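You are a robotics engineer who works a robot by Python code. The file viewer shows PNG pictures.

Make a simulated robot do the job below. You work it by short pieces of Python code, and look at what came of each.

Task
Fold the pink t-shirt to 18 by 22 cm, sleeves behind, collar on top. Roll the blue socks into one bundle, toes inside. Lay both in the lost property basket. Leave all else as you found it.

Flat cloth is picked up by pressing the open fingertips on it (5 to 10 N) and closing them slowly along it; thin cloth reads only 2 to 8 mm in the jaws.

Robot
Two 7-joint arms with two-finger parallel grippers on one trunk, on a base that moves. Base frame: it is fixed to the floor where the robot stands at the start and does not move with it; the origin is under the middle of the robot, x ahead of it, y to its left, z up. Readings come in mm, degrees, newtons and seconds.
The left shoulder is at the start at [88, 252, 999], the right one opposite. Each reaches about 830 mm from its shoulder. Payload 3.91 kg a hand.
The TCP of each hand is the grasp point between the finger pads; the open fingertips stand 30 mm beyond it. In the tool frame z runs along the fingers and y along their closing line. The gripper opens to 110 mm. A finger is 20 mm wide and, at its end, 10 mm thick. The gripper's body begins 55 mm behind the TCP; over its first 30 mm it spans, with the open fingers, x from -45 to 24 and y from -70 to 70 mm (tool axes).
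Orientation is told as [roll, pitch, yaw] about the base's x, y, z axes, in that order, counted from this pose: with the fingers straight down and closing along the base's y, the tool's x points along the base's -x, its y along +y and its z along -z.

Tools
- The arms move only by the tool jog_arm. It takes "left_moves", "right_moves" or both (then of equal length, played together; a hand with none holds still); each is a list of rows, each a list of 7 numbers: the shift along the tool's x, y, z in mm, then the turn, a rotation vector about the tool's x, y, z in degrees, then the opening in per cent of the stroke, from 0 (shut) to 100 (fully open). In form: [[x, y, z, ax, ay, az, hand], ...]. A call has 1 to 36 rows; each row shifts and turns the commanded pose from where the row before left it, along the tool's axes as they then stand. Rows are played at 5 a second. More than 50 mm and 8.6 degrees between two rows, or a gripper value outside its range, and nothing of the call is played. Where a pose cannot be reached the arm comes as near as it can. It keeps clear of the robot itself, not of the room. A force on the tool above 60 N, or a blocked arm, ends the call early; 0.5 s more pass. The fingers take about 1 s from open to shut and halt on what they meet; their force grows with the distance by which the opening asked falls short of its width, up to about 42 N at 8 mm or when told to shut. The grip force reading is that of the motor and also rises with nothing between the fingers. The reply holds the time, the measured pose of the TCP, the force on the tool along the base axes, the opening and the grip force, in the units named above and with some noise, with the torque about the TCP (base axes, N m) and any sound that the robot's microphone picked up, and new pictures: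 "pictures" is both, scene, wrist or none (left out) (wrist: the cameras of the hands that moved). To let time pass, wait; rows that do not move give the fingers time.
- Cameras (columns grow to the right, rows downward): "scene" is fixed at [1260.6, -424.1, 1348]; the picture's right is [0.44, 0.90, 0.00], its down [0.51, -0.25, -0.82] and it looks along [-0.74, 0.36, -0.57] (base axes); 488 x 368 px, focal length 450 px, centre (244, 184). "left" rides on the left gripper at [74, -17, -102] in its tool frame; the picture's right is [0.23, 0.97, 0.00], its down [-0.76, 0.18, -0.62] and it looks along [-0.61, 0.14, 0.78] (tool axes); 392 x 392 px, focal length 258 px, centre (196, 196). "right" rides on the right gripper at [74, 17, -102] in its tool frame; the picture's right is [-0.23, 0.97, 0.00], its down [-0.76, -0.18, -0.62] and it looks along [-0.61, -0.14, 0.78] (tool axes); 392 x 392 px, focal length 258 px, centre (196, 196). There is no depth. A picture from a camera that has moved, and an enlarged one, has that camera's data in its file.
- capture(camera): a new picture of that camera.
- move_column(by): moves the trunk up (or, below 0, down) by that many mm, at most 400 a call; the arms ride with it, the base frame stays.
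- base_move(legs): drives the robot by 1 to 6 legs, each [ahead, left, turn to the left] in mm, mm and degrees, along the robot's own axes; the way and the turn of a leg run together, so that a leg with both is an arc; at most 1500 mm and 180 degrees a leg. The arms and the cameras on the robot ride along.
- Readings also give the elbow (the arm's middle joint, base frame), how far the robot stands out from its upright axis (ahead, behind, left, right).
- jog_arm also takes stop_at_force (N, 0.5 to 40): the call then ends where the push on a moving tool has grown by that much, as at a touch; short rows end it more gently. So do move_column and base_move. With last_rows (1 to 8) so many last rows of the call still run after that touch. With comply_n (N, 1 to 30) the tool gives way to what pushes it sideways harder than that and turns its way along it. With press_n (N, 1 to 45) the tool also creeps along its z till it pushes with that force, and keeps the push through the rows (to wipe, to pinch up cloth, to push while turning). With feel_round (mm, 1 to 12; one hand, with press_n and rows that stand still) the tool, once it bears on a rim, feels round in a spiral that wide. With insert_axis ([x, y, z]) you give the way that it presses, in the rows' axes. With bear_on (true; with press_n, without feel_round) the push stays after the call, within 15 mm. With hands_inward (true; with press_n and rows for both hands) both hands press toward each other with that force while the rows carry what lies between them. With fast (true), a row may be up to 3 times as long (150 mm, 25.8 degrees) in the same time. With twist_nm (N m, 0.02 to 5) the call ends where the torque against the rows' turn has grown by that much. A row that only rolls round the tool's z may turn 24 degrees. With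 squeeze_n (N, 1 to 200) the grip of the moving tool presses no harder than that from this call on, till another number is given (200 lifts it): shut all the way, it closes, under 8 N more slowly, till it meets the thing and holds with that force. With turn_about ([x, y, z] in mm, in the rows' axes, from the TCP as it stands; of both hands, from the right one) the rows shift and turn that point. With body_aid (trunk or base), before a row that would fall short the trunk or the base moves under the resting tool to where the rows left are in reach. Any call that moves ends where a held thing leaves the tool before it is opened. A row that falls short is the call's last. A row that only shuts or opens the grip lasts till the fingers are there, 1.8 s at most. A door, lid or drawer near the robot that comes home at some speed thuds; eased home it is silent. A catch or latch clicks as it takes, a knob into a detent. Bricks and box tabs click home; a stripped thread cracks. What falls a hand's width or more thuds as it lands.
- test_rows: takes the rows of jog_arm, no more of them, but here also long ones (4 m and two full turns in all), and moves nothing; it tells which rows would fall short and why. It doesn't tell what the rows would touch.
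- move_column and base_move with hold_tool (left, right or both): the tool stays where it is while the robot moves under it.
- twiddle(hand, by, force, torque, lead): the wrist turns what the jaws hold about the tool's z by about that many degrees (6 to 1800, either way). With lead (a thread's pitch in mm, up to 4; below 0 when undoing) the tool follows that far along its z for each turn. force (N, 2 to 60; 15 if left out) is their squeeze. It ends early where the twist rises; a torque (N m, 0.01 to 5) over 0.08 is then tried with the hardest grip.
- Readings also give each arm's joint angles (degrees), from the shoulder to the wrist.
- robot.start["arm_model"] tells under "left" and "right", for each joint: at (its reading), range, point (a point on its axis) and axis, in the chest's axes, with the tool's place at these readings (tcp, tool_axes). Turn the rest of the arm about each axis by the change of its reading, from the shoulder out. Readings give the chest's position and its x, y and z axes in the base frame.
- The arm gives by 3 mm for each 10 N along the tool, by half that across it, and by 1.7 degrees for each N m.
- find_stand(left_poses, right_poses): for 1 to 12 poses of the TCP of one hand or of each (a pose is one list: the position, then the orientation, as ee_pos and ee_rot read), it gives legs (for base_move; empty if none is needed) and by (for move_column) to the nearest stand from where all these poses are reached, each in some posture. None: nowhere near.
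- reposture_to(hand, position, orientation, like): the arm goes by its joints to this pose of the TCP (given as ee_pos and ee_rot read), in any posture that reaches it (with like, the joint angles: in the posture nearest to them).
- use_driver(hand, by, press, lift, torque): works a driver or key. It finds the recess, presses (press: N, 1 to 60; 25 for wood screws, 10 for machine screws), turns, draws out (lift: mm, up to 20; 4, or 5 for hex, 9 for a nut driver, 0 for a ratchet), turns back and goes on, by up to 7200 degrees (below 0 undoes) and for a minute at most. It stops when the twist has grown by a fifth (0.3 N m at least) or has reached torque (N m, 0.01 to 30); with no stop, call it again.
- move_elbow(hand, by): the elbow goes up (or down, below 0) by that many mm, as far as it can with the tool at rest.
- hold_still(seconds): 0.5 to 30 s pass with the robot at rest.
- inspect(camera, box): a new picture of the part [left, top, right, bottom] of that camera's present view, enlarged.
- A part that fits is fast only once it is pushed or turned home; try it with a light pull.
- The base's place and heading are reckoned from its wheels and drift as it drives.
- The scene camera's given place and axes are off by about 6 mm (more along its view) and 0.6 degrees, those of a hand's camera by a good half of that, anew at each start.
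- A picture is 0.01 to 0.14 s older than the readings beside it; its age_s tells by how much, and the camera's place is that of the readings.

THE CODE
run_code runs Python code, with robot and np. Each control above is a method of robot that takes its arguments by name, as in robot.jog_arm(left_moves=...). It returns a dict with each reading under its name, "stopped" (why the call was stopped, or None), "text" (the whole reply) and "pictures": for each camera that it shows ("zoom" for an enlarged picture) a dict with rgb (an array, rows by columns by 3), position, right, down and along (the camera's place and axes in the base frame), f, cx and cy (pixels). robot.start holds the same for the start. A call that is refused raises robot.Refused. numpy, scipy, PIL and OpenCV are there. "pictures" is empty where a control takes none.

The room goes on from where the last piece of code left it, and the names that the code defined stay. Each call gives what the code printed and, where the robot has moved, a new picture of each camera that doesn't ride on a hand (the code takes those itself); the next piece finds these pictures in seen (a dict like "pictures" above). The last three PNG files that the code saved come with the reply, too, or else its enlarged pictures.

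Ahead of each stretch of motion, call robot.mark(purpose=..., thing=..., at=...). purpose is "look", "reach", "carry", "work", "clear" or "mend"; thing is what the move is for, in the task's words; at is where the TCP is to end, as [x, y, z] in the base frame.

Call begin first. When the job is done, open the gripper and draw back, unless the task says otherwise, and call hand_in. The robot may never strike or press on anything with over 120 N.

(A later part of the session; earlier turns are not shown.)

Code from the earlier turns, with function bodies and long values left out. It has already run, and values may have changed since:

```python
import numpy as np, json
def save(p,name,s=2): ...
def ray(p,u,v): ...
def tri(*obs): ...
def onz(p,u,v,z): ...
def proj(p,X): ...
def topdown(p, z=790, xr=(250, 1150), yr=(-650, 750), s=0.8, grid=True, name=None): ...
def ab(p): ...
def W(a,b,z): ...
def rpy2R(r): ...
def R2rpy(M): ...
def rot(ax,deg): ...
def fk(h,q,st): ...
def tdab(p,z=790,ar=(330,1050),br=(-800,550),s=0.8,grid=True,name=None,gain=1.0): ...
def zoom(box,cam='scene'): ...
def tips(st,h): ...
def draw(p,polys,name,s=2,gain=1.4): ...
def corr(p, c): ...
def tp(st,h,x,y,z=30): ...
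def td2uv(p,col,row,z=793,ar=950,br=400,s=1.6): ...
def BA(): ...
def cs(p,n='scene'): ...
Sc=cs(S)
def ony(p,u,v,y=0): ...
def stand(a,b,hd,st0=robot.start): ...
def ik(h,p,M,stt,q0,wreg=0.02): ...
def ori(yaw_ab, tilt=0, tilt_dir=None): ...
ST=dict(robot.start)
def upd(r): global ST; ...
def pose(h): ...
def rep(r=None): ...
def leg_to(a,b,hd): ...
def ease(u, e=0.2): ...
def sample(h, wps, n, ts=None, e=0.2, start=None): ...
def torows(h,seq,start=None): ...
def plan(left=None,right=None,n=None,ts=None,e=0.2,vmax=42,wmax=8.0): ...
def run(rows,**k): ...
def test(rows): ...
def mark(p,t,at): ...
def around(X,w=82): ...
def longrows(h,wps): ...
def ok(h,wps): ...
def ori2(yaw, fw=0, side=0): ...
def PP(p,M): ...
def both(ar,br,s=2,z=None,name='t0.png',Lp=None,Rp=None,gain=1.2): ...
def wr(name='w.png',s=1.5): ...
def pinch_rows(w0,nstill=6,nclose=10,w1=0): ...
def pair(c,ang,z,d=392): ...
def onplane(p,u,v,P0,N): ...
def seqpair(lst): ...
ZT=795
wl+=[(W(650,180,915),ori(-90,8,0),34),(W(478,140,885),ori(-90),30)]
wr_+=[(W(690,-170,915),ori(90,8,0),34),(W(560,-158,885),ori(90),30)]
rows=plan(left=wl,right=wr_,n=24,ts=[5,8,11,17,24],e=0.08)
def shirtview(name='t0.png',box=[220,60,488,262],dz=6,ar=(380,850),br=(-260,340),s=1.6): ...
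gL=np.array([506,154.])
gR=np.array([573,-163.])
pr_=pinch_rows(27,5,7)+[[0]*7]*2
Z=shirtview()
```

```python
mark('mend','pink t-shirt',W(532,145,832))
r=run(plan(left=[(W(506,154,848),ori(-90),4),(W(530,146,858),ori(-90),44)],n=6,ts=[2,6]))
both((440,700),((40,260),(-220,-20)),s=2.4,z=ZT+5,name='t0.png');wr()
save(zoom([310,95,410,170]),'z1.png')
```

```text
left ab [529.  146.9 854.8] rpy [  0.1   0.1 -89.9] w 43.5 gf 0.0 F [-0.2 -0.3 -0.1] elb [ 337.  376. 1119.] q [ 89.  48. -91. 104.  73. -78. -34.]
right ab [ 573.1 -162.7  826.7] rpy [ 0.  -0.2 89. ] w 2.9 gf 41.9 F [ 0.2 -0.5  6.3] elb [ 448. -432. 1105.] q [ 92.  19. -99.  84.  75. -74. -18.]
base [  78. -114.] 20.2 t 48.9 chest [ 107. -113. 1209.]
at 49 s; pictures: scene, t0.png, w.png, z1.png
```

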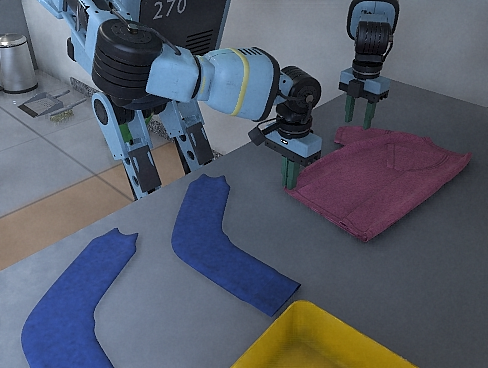

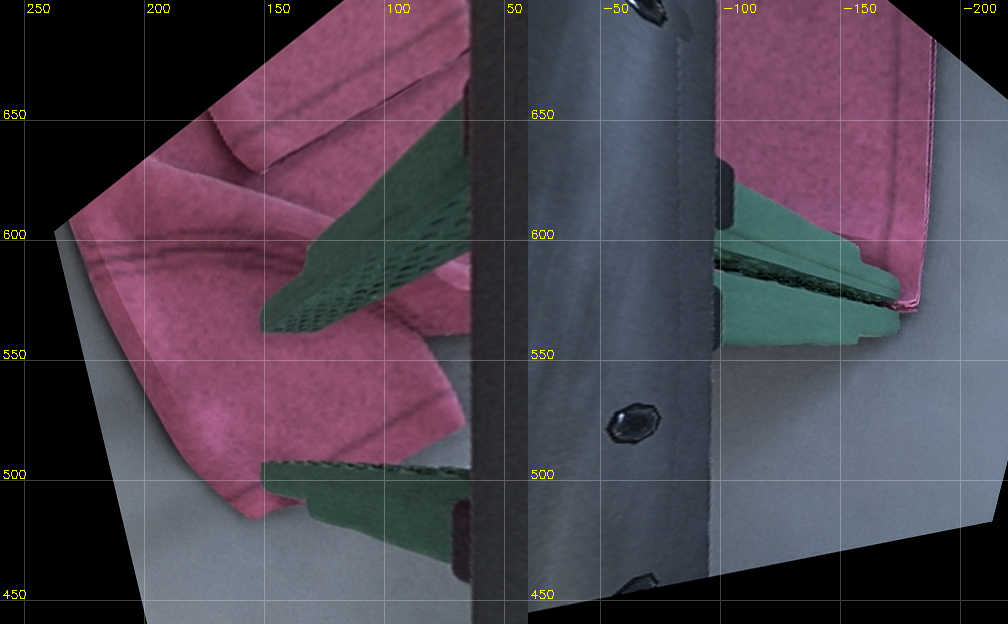

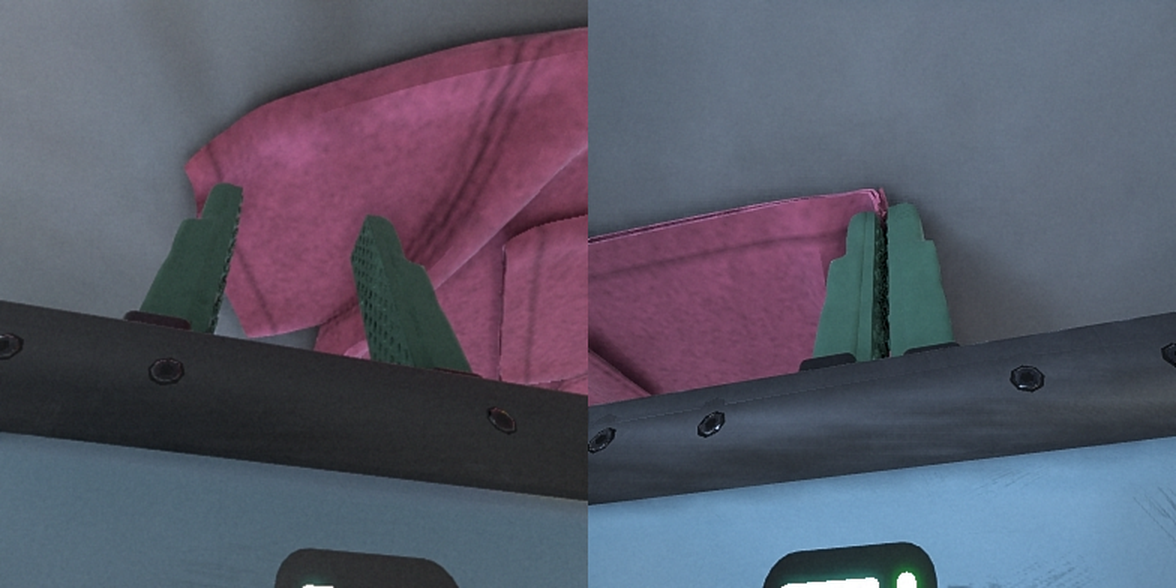

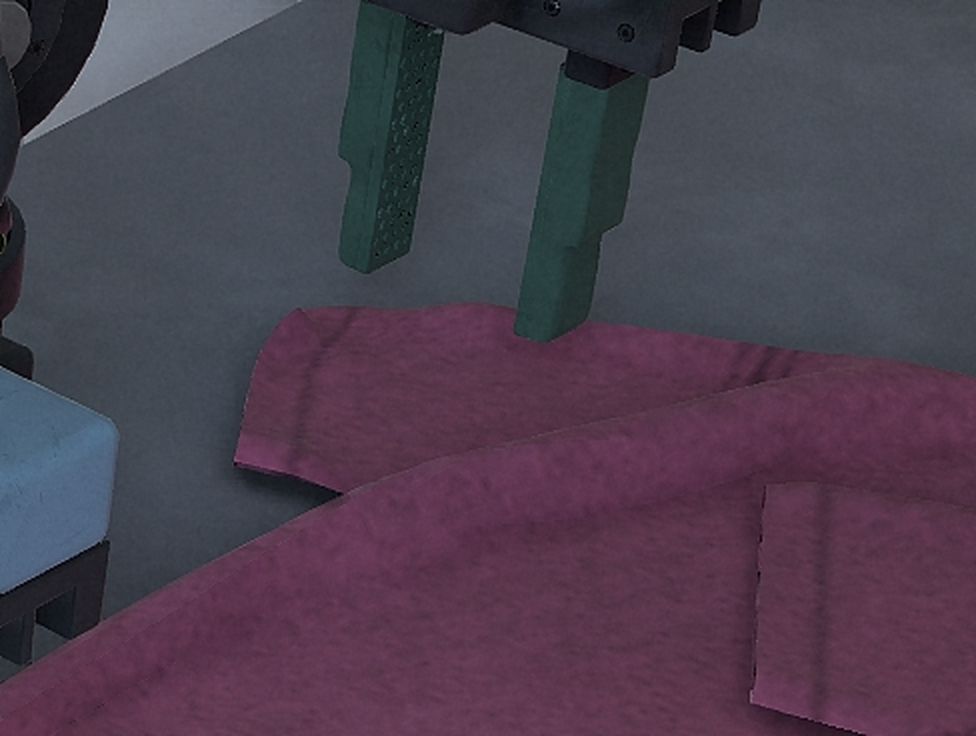

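```python
gL=np.array([530,152.])
r=run(plan(left=[(W(*gL,833),ori(-90),44)],n=3))
r=run({'left_moves':pinch_rows(44,5,10)+[[0]*7]},press_n=7)
wr();Z=shirtview()
```

```text
left ab [530.3 152.1 831.9] rpy [ -0.5   0.1 -89.9] w 43.5 gf 0.0 F [0.  0.1 0.3] elb [ 336.  373. 1109.] q [ 87.  47. -92. 101.  72. -76. -36.]
right ab [ 573.1 -162.7  826.7] rpy [ 0.  -0.2 89. ] w 2.9 gf 42.8 F [ 0.5 -0.1  6.3] elb [ 448. -432. 1105.] q [ 92.  19. -99.  84.  75. -74. -18.]
base [  78. -114.] 20.2 t 49.9 chest [ 107. -113. 1209.]
left ab [530.5 151.2 830.5] rpy [ -0.1   0.1 -90. ] w 3.4 gf 42.4 F [-0.3 -0.1  6.3] elb [ 335.  373. 1108.] q [ 87.  47. -92. 101.  71. -75. -36.]
right ab [ 573.1 -162.7  826.7] rpy [ 0.  -0.2 89. ] w 2.9 gf 42.2 F [ 0.5 -0.1  6.4] elb [ 448. -432. 1105.] q [ 92.  19. -99.  84.  75. -74. -18.]
base [  78. -114.] 20.2 t 55.7 chest [ 107. -113. 1209.]
at 56 s; pictures: scene, w.png, t0.png
```

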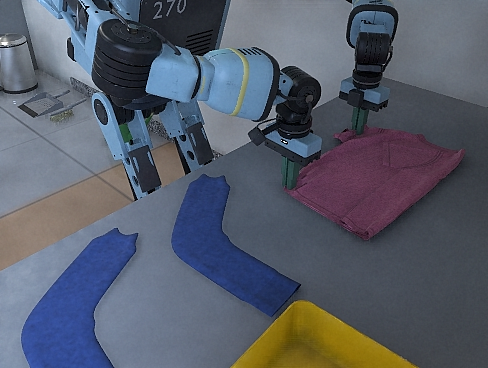

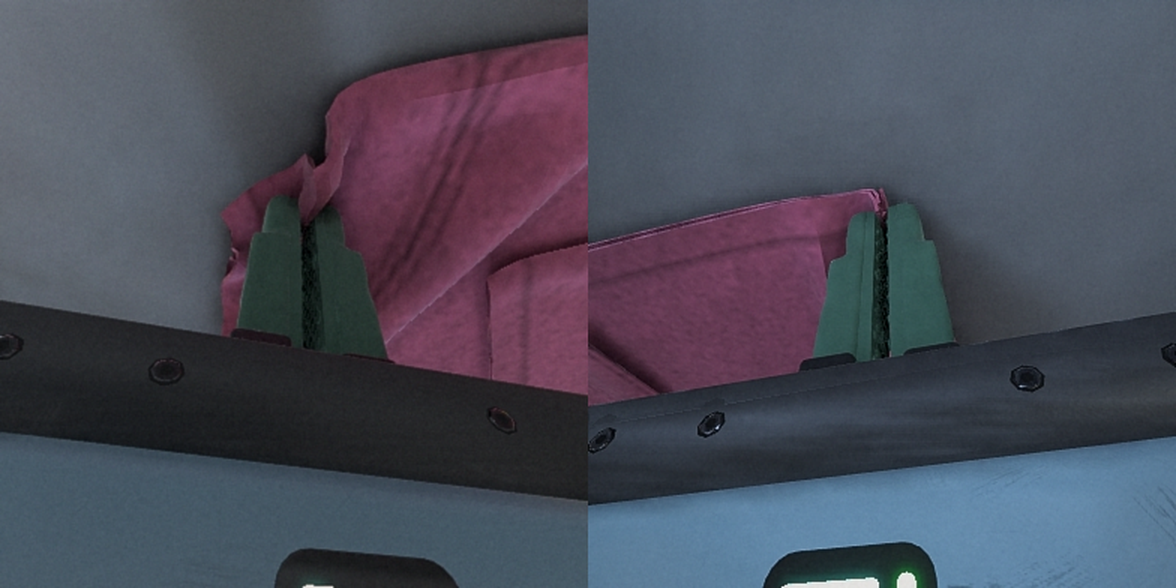

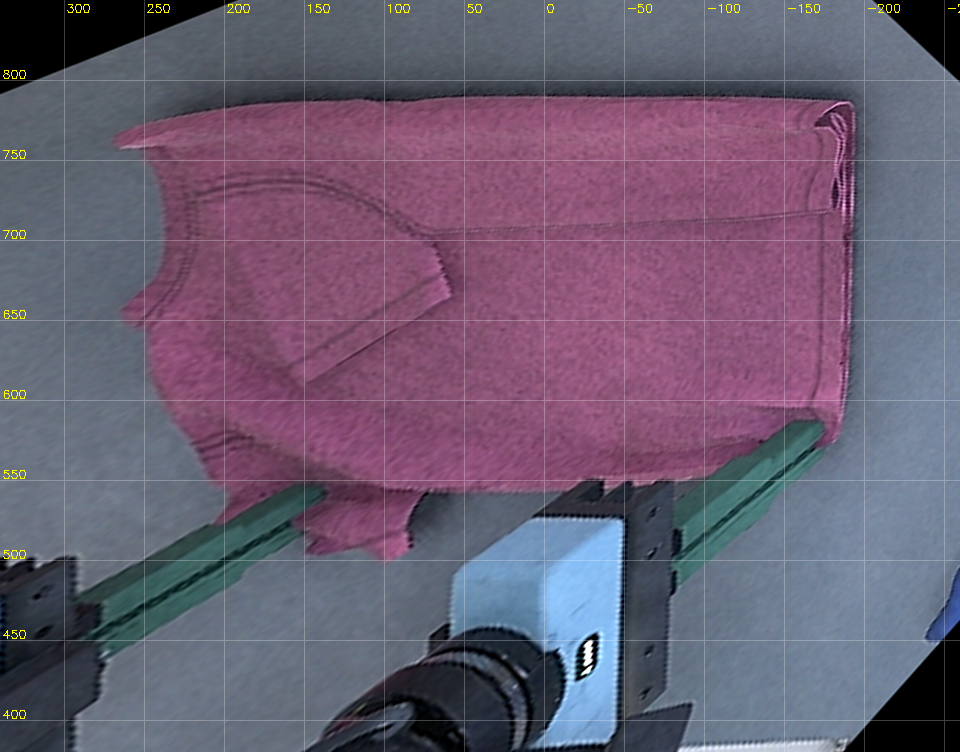

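```python
def T(h,a,b,hh,yaw,fw=0,o=0,tdir=0):
    M=ori(yaw,fw,tdir);z0=800 if h=='left' else 797
    return (W(a,b,z0+hh)-30*M[:,2],M,o)
wl=[T('left',533,152,32,-90),T('left',566,152,70,-90),T('left',606,152,97,-90),T('left',650,152,72,-90,-4),T('left',700,152,22,-90,-8)]
wr_=[T('right',573,-163,6,89),T('right',582,-163,20,89),T('right',604,-163,35,89,-5),T('right',624,-163,28,89,-10),T('right',638,-163,15,89,-15)]
mark('work','pink t-shirt',wl[-1][0])
rows=plan(left=wl,right=wr_,n=22,e=0.15);test(rows)
r=run(rows)
wr();Z=shirtview();save(Z,'z0.png')
```

```text
every row is in reach
left ab [704.1 152.7 847.7] rpy [ -8.4  -0.1 -90. ] w 3.4 gf 42.0 F [-0.2 -0.3 -0.5] elb [ 435.  187. 1112.] q [ 93.  11. -86.  25.  84. -84. -78.]
right ab [ 644.8 -163.2  837.5] rpy [15.2  0.5 89. ] w 2.7 gf 41.3 F [0.3 0.1 0. ] elb [ 455. -338. 1103.] q [ 92.   3. -92.  41.  91. -87. -48.]
base [  78. -114.] 20.2 t 60.6 chest [ 108. -114. 1208.]
at 61 s; pictures: scene, w.png, t0.png, z0.png
```

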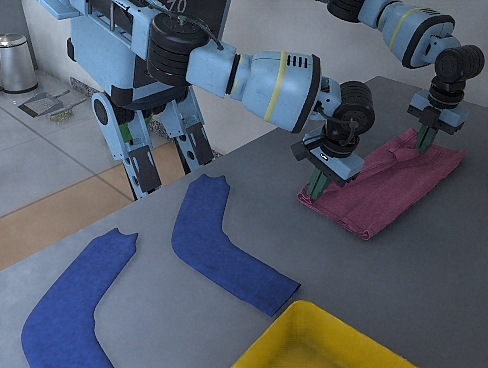

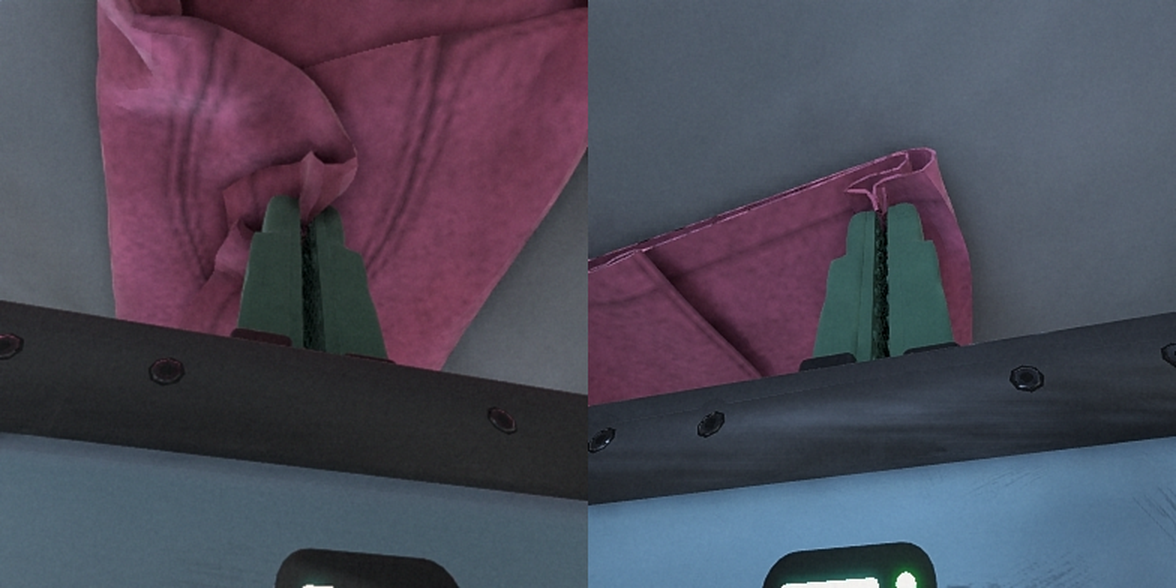

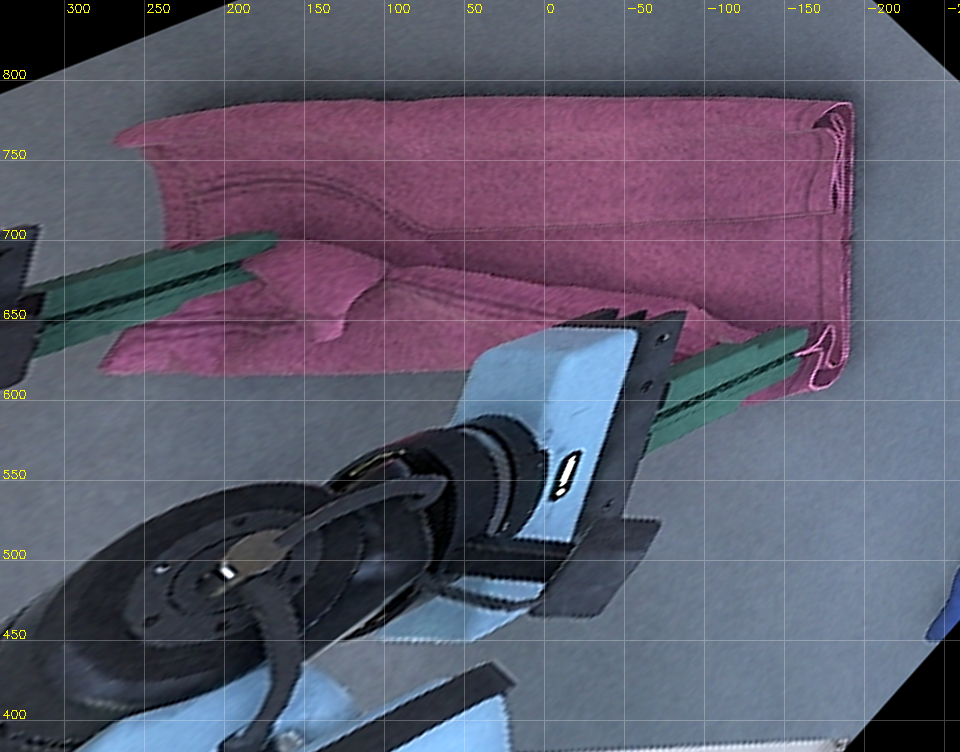

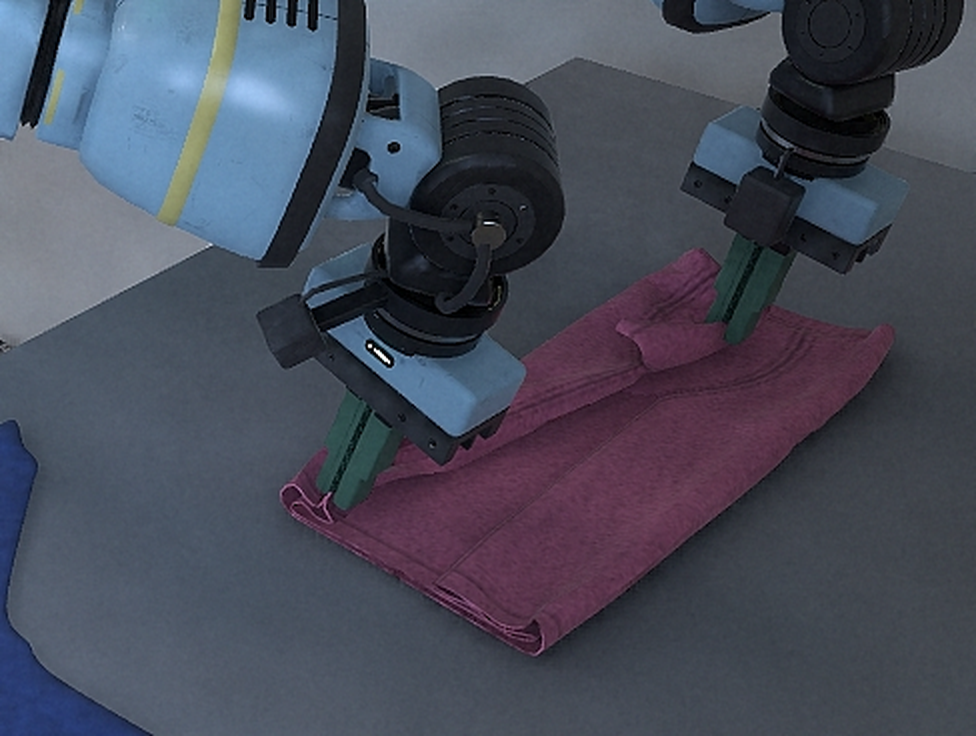

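```python
both((560,840),((20,300),(-240,0)),s=2,z=ZT+9,name='t0.png')
save(around(W(625,-180,810),82),'z0.png')
save(around(W(680,200,810),100),'z1.png')
```

```text
at 61 s; pictures: t0.png, z0.png, z1.png
```

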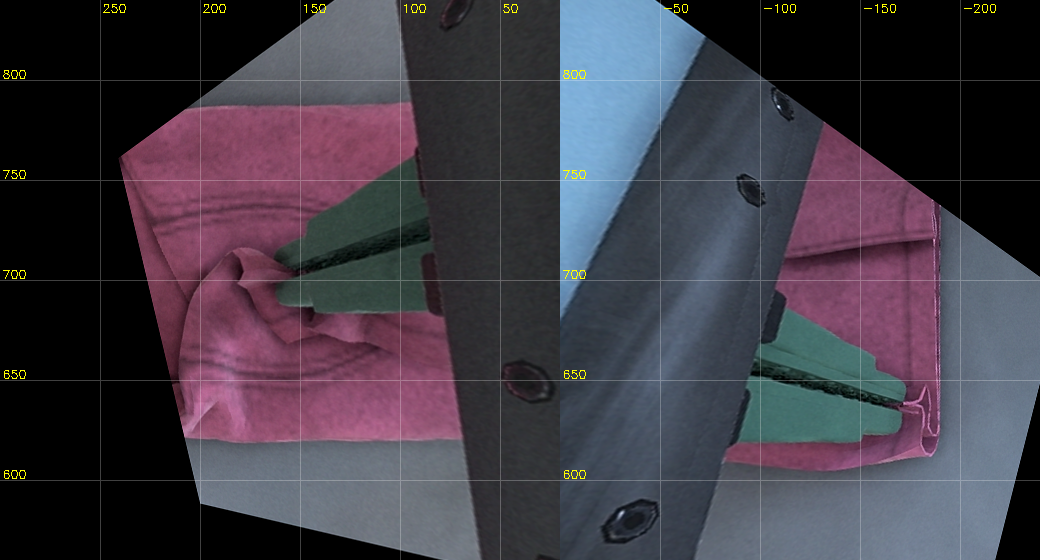

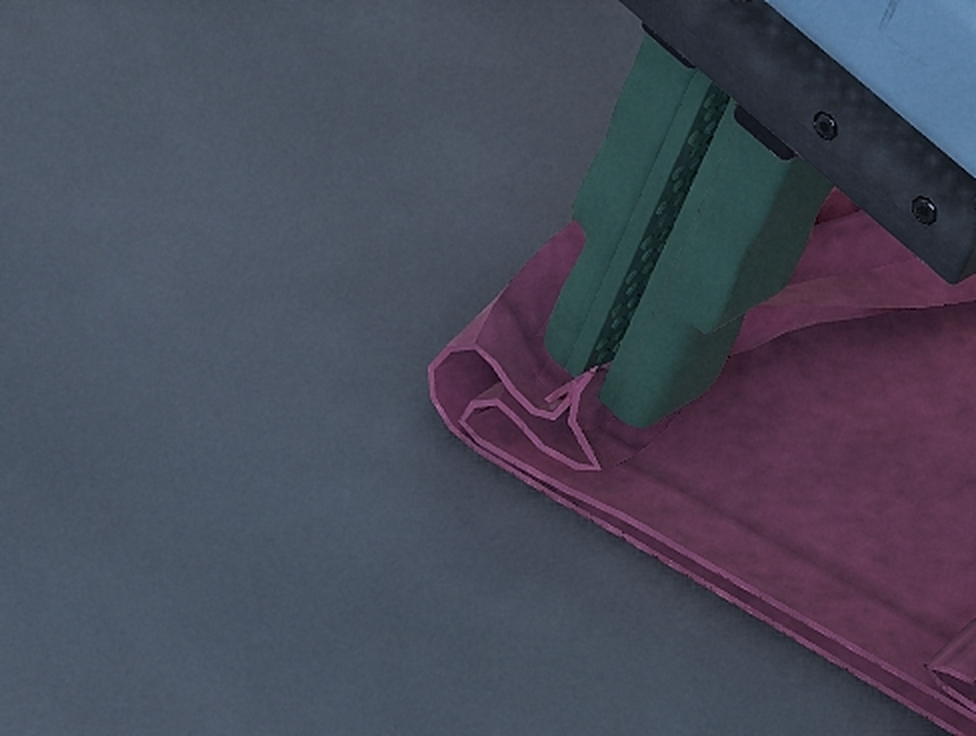

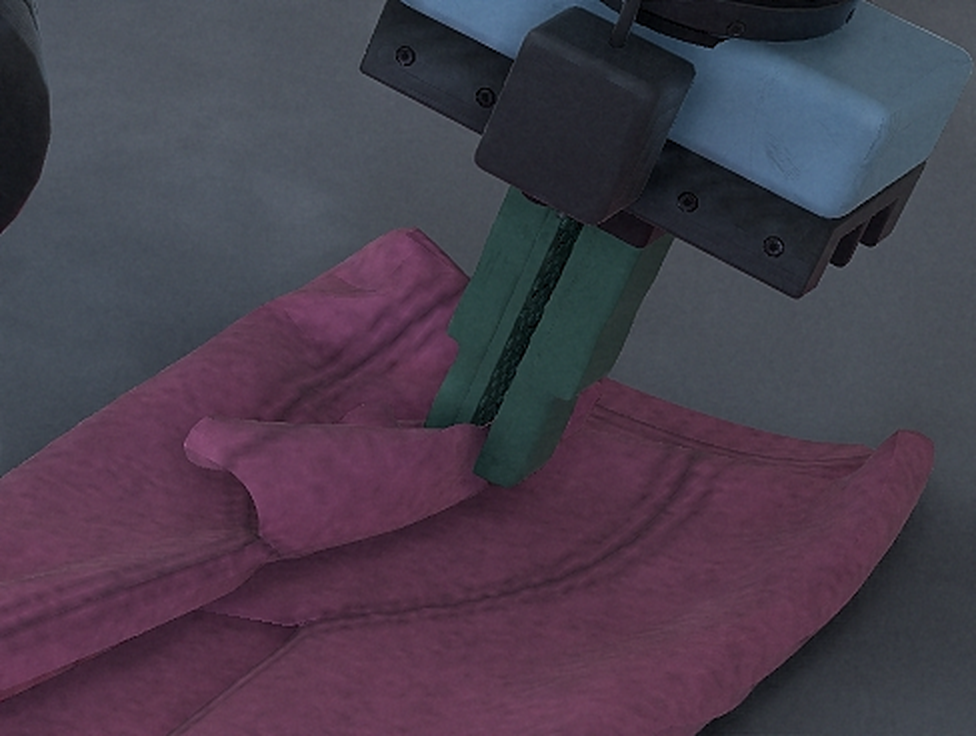

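```python
wl=[T('left',686,152,16,-90,-8),T('left',692,152,16,-90,-8,30),T('left',712,154,34,-90,-4,40),T('left',715,160,90,-90,0,44)]
wr_=[T('right',644,-163,11,89,-15),T('right',648,-163,11,89,-15,22),T('right',662,-163,26,89,-8,30),T('right',668,-168,85,89,0,44)]
mark('clear','pink t-shirt',wl[-1][0])
rows=plan(left=wl,right=wr_,n=16,ts=[4,8,11,16],e=0.08);test(rows)
r=run(rows)
wr();Z=shirtview();save(Z,'z0.png')
```

```text
every row is in reach
left ab [715.3 160.  919.5] rpy [  0.    0.2 -90. ] w 43.4 gf 0.1 F [-0.2 -0.  -0.1] elb [ 425.  255. 1148.] q [ 99.  23. -86.  49.  83. -84. -66.]
right ab [ 668.2 -167.8  911.4] rpy [-0.4 -0.1 89.1] w 42.3 gf 0.1 F [0.  0.1 0. ] elb [ 464. -396. 1151.] q [100.  13. -94.  64.  84. -81. -35.]
base [  78. -114.] 20.2 t 64.2 chest [ 107. -113. 1209.]
at 64 s; pictures: scene, w.png, t0.png, z0.png
```

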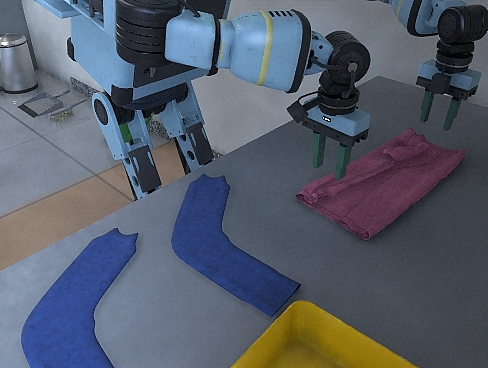

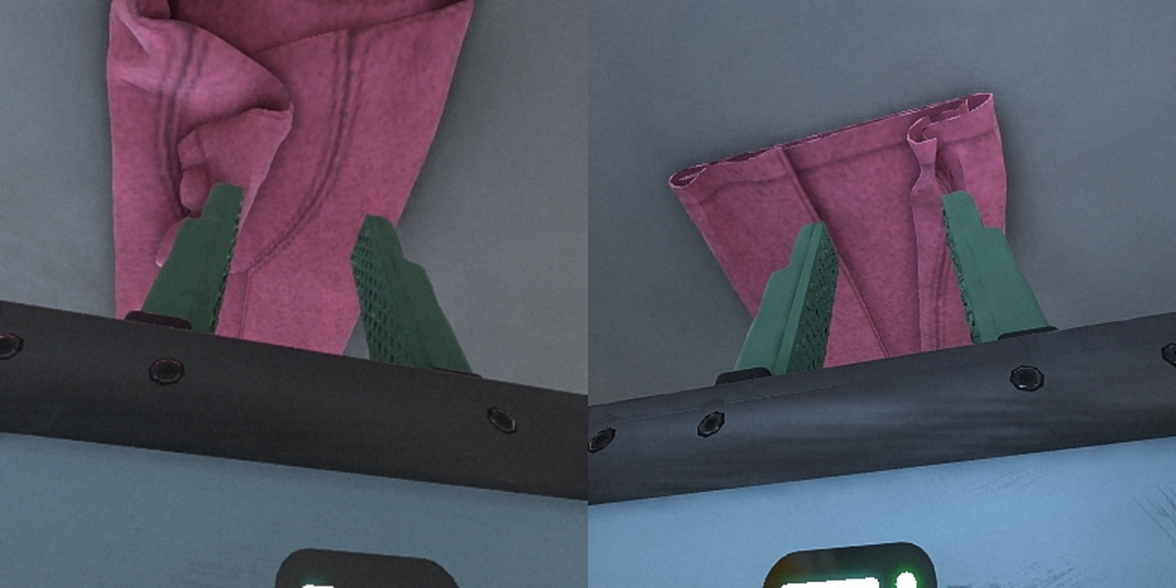

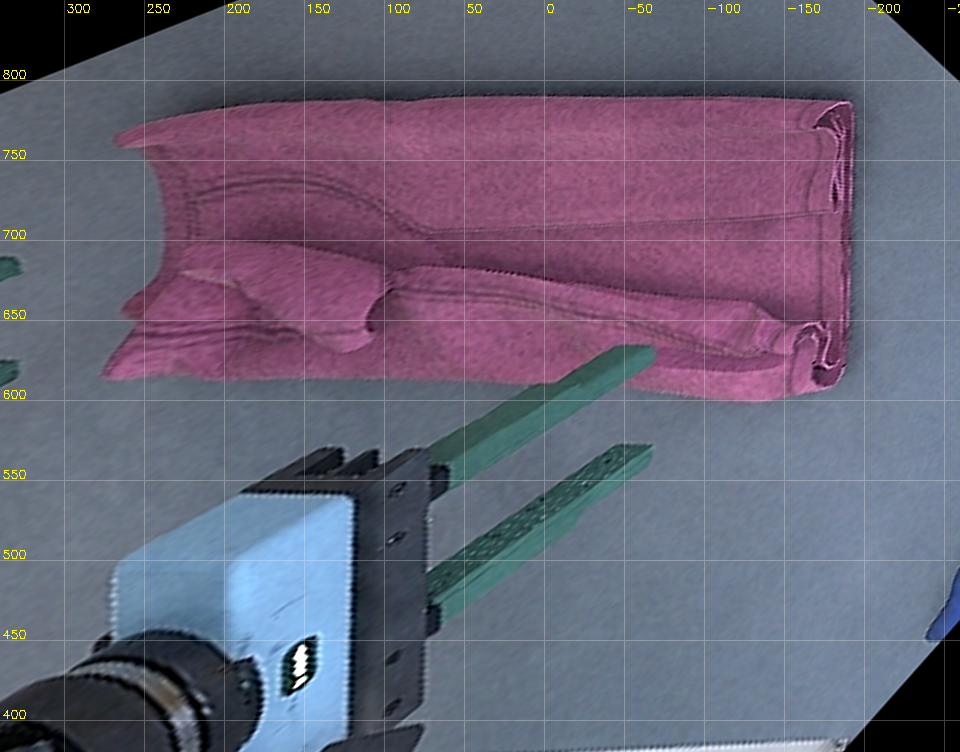

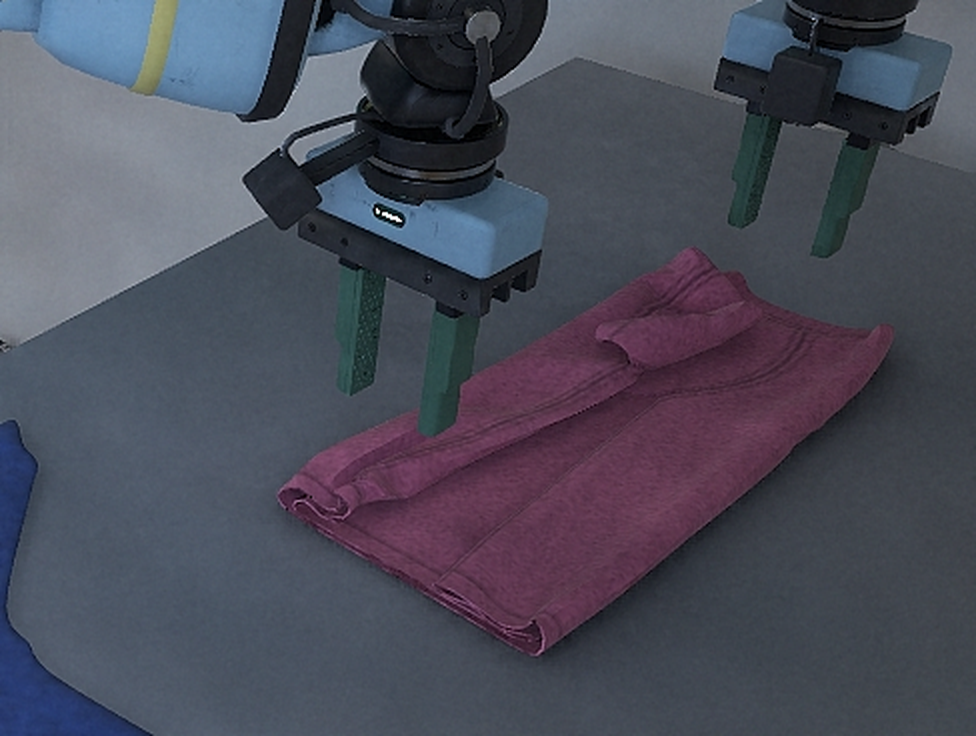

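```python
Z=zoom([60,60,250,203]);save(Z,'z0.png')
Zc=cs(Z)
hd=ST['robot x, y, heading'][2];yb=rot([0,0,1],hd)@np.array([0,1.,0]);ob=np.array([*ST['robot x, y, heading'][:2],0])
for nm,u,v,yy in [('chest low right corner',120,103,-130),('chest low mid',172,88,0),('R thigh top',128,150,-100),('R at table edge',150,192,-100),('R front',160,185,-80),('L front',212,160,120),('L thigh top',192,122,100)]:
    print(nm,ab(onplane(Sc,u,v,ob+yy*yb,yb)).round())
```

```text
chest low right corner [  47. -245.  839.]
chest low mid [ 101. -113.  862.]
R thigh top [  -1. -217.  664.]
R at table edge [  89. -213.  556.]
R front [ 115. -192.  585.]
L front [118.   8. 590.]
L thigh top [ 53. -15. 708.]
at 64 s; pictures: z0.png
```

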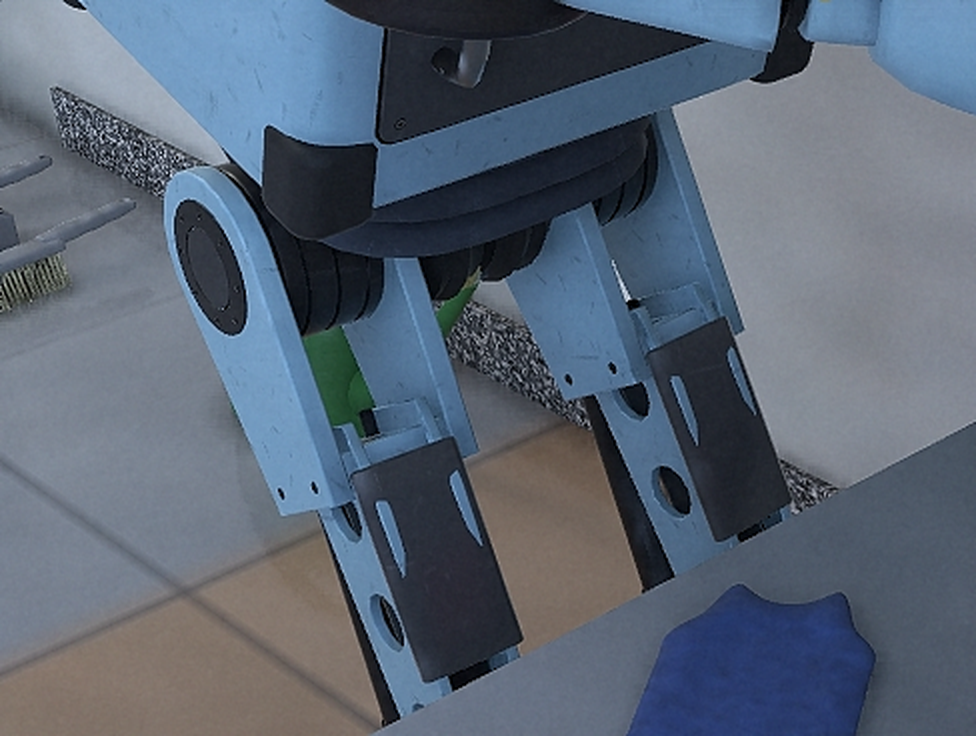

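```python
# first the hands go to where they will ride to their places
lg=leg_to(205,-225,20.2);print(lg)
dx=W(205,-225,0)-np.array([*ST['robot x, y, heading'][:2],0])
tl=W(707,222,895)-dx;tr=W(520,-450,1000)-dx
print(ab(tl),ab(tr))
mark('reach','pink t-shirt',W(707,220,828))
rows=plan(left=[(tl+[0,0,25],ori(0),32)],right=[(tr,ori(0),60)]);test(rows)
q,e,er,pts=ik('left',tl+[0,0,25],ori(0),ST,np.array(ST['left_joint angles']));print(q.round(),ab(pts[3]).round())
```

```text
[122.95547987447053, -116.13889015041242, 0.0]
[579.67683105 333.33329459 895.        ] [ 392.67683105 -338.66670541 1000.        ]
every row is in reach
[ 94.  61. -84.  85.  83. -82.  23.] [ 288.  422. 1156.]
at 64 s; pictures: scene
```

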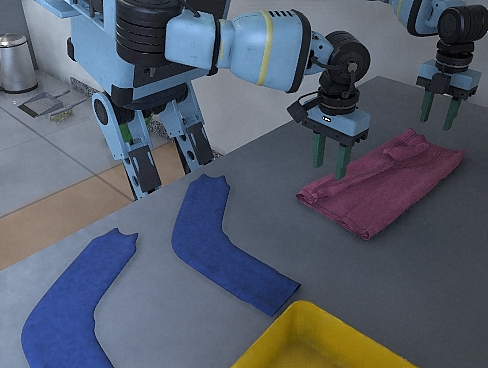

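```python
r=upd(robot.base_move(legs=[lg],hold_tool='both'));rep(r)
rows=plan(left=[(W(705,220,885),ori(0),32)],right=[(W(650,-380,1020),ori(45,10,0),50),(W(640,-620,1090),ori(0,25,0),110)]);test(rows)
r=run(rows)
wr();Z=shirtview()
Rb=robot.capture(camera='right')['pictures']['right']
tdab(cs(Rb,'right'),z=ZT+3,ar=(350,1250),br=(-1100,-150),s=0.9,name='t1.png',gain=1.2)
```

```text
left ab [710.7 162.8 919.9] rpy [  0.    0.2 -89.8] w 43.4 gf 0.1 F [ 0.1  0.2 -0.2] elb [ 437.  296. 1155.] q [ 96.  56. -87.  89.  82. -82. -58.]
right ab [ 665.  -164.2  912.2] rpy [-0.2  0.1 89.2] w 42.3 gf 0.0 F [ 0.2  0.3 -0.1] elb [ 591. -461. 1144.] q [100.   6. -95.  84.  81. -83.  -8.]
base [ 207. -222.] 20.6 t 68.2 chest [ 232. -222. 1209.]
every row is in reach
left ab [705.6 220.3 885.3] rpy [-0.1  0.2  0.1] w 31.3 gf 0.1 F [-0.  -0.1 -0.3] elb [ 417.  306. 1139.] q [ 90.  59. -83.  83.  81. -79.  22.]
right ab [ 640.3 -620.7 1089.2] rpy [ -0.2 -25.    0.3] w 108.5 gf 0.0 F [0.2 0.  0.1] elb [ 317. -804. 1207.] q [108.  88. -77. 128.  80. -81.  42.]
base [ 207. -222.] 20.6 t 71.6 chest [ 233. -223. 1208.]
at 72 s; pictures: scene, w.png, t0.png, t1.png
```

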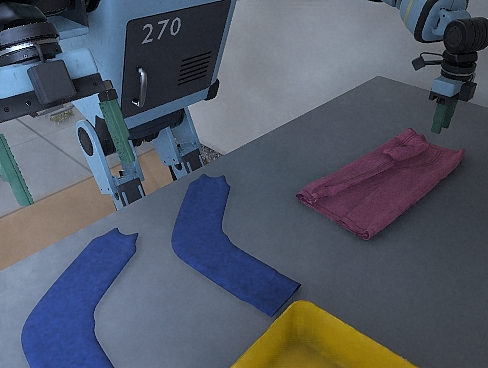

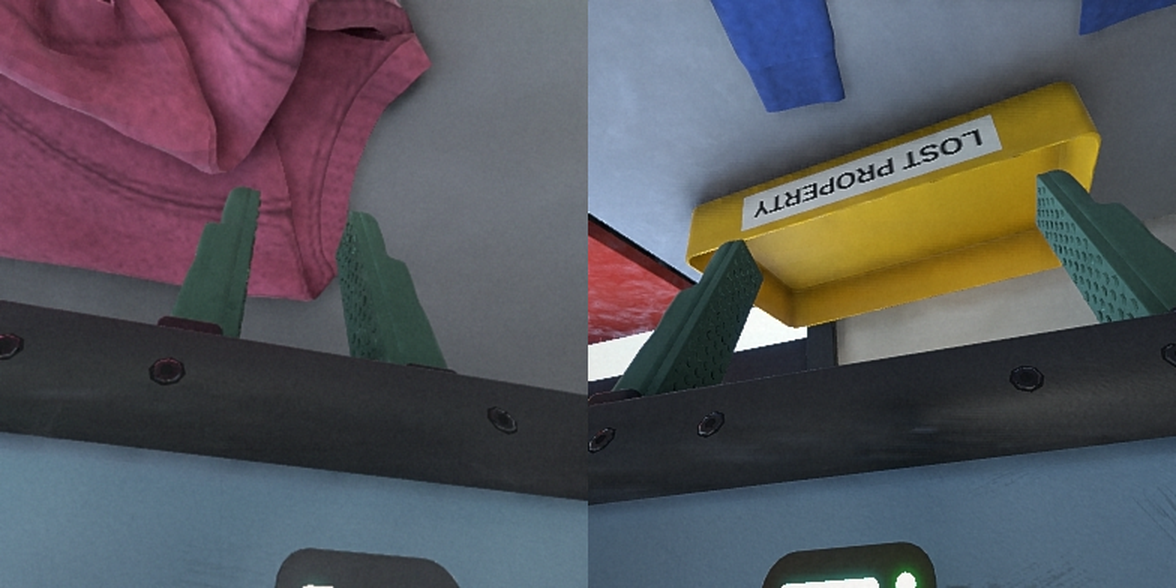

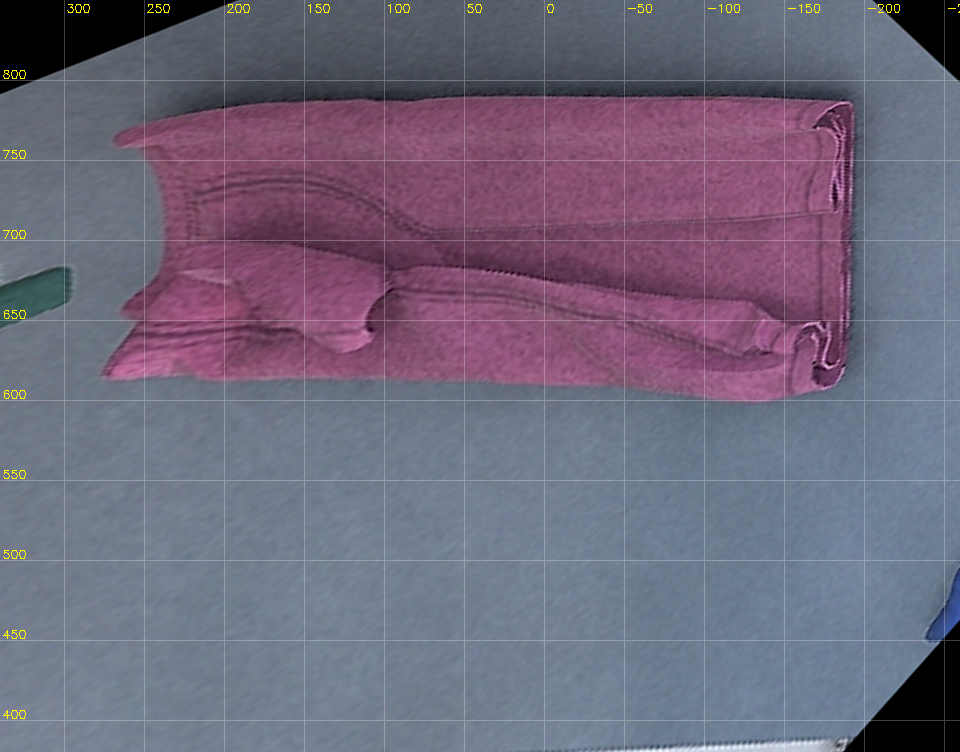

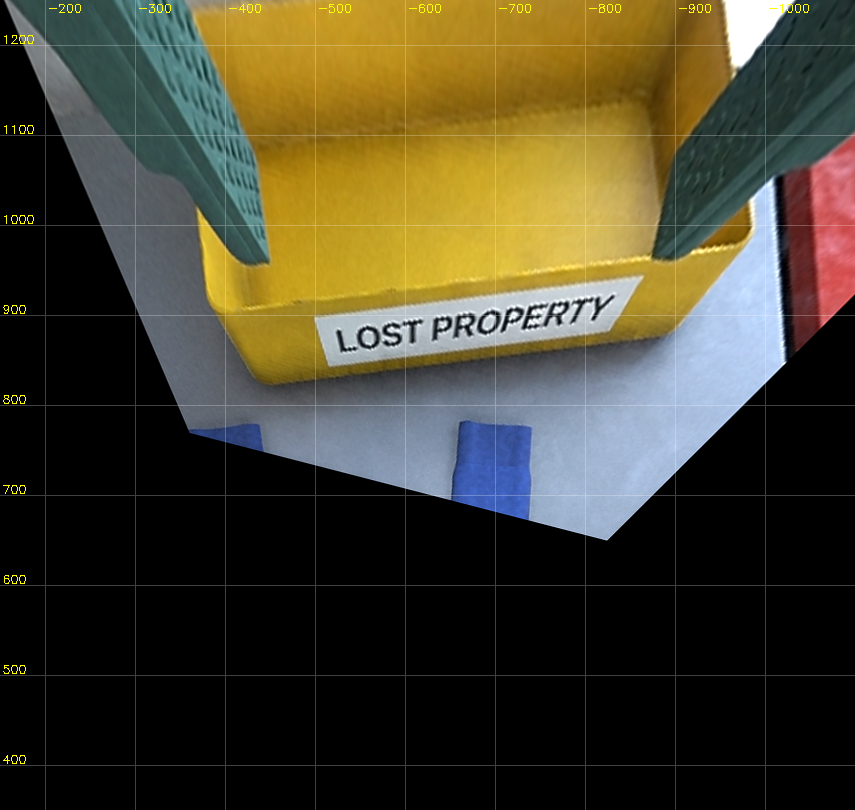

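```python
L4=robot.capture(camera='left')['pictures']['left']
tdab(cs(L4,'left'),z=ZT+5,ar=(600,820),br=(100,320),s=4,name='t0.png',gain=1.2)
Zq=around(W(705,230,815),82);draw(cs(Zq),tips(ST,'left'),'z0.png')
save(Rb,'z1.png',2)
```

```text
at 72 s; pictures: t0.png, z0.png, z1.png
```

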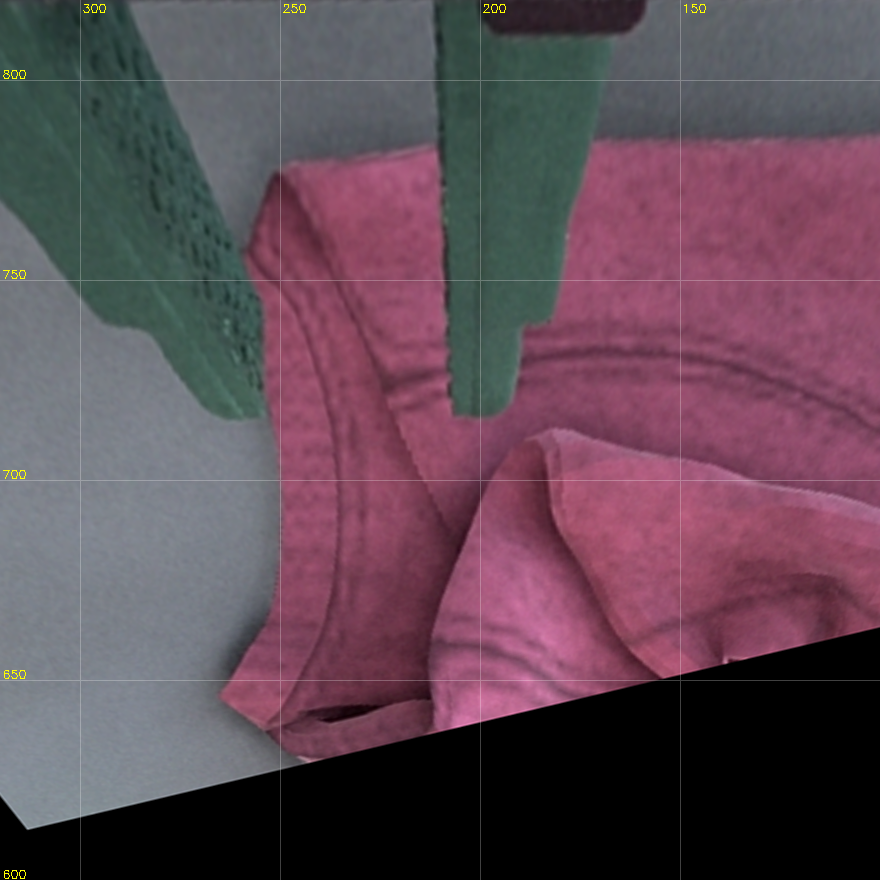

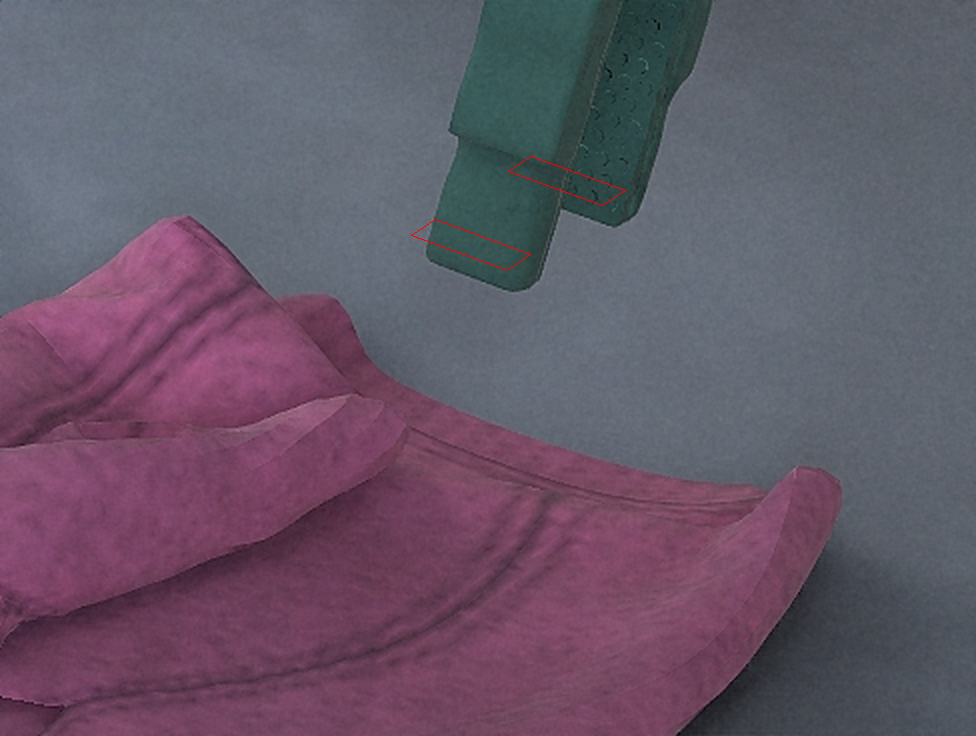

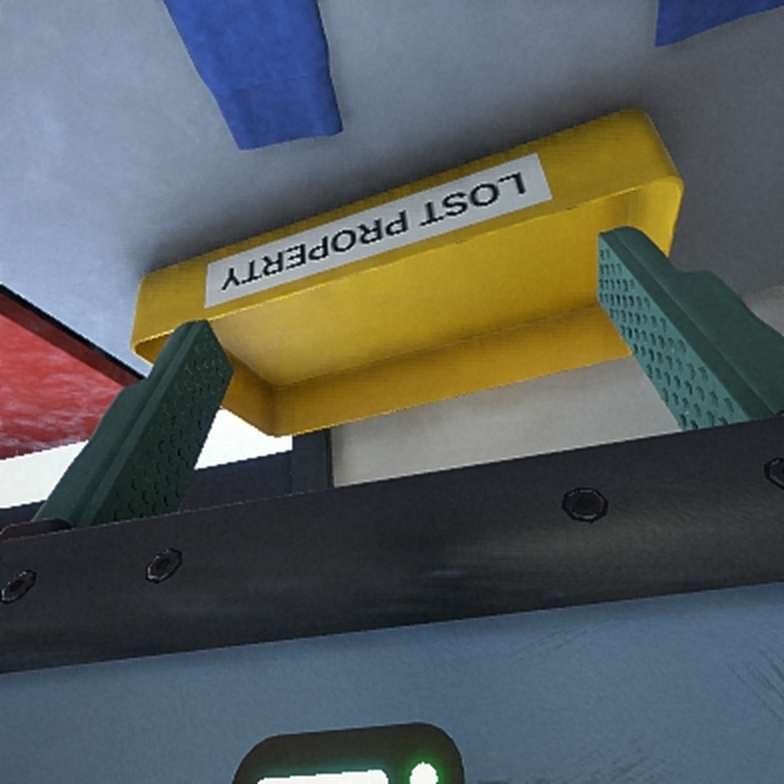

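```python
gL=np.array([702,232.])
mark('reach','pink t-shirt',W(*gL,828))
r=run(plan(left=[(W(*gL,850),ori(0),28),(W(*gL,832),ori(0),28)],vmax=20))
L4=robot.capture(camera='left')['pictures']['left']
tdab(cs(L4,'left'),z=ZT+5,ar=(620,790),br=(150,320),s=4,name='t0.png',gain=1.2)
Zq=around(W(705,230,815),82);draw(cs(Zq),tips(ST,'left'),'z0.png')
```

```text
left ab [701.9 232.3 832.1] rpy [ 0.3 -0.1  0. ] w 28.2 gf 0.0 F [-0.3 -0.3  0.5] elb [ 417.  301. 1121.] q [ 85.  57. -86.  78.  80. -72.  20.]
right ab [ 640.4 -621.  1089.1] rpy [ -0.2 -25.    0.2] w 108.5 gf 0.0 F [ 0.7 -0.   0.2] elb [ 317. -803. 1208.] q [108.  88. -77. 128.  80. -81.  42.]
base [ 207. -222.] 20.6 t 72.8 chest [ 232. -223. 1209.]
at 73 s; pictures: scene, t0.png, z0.png
```

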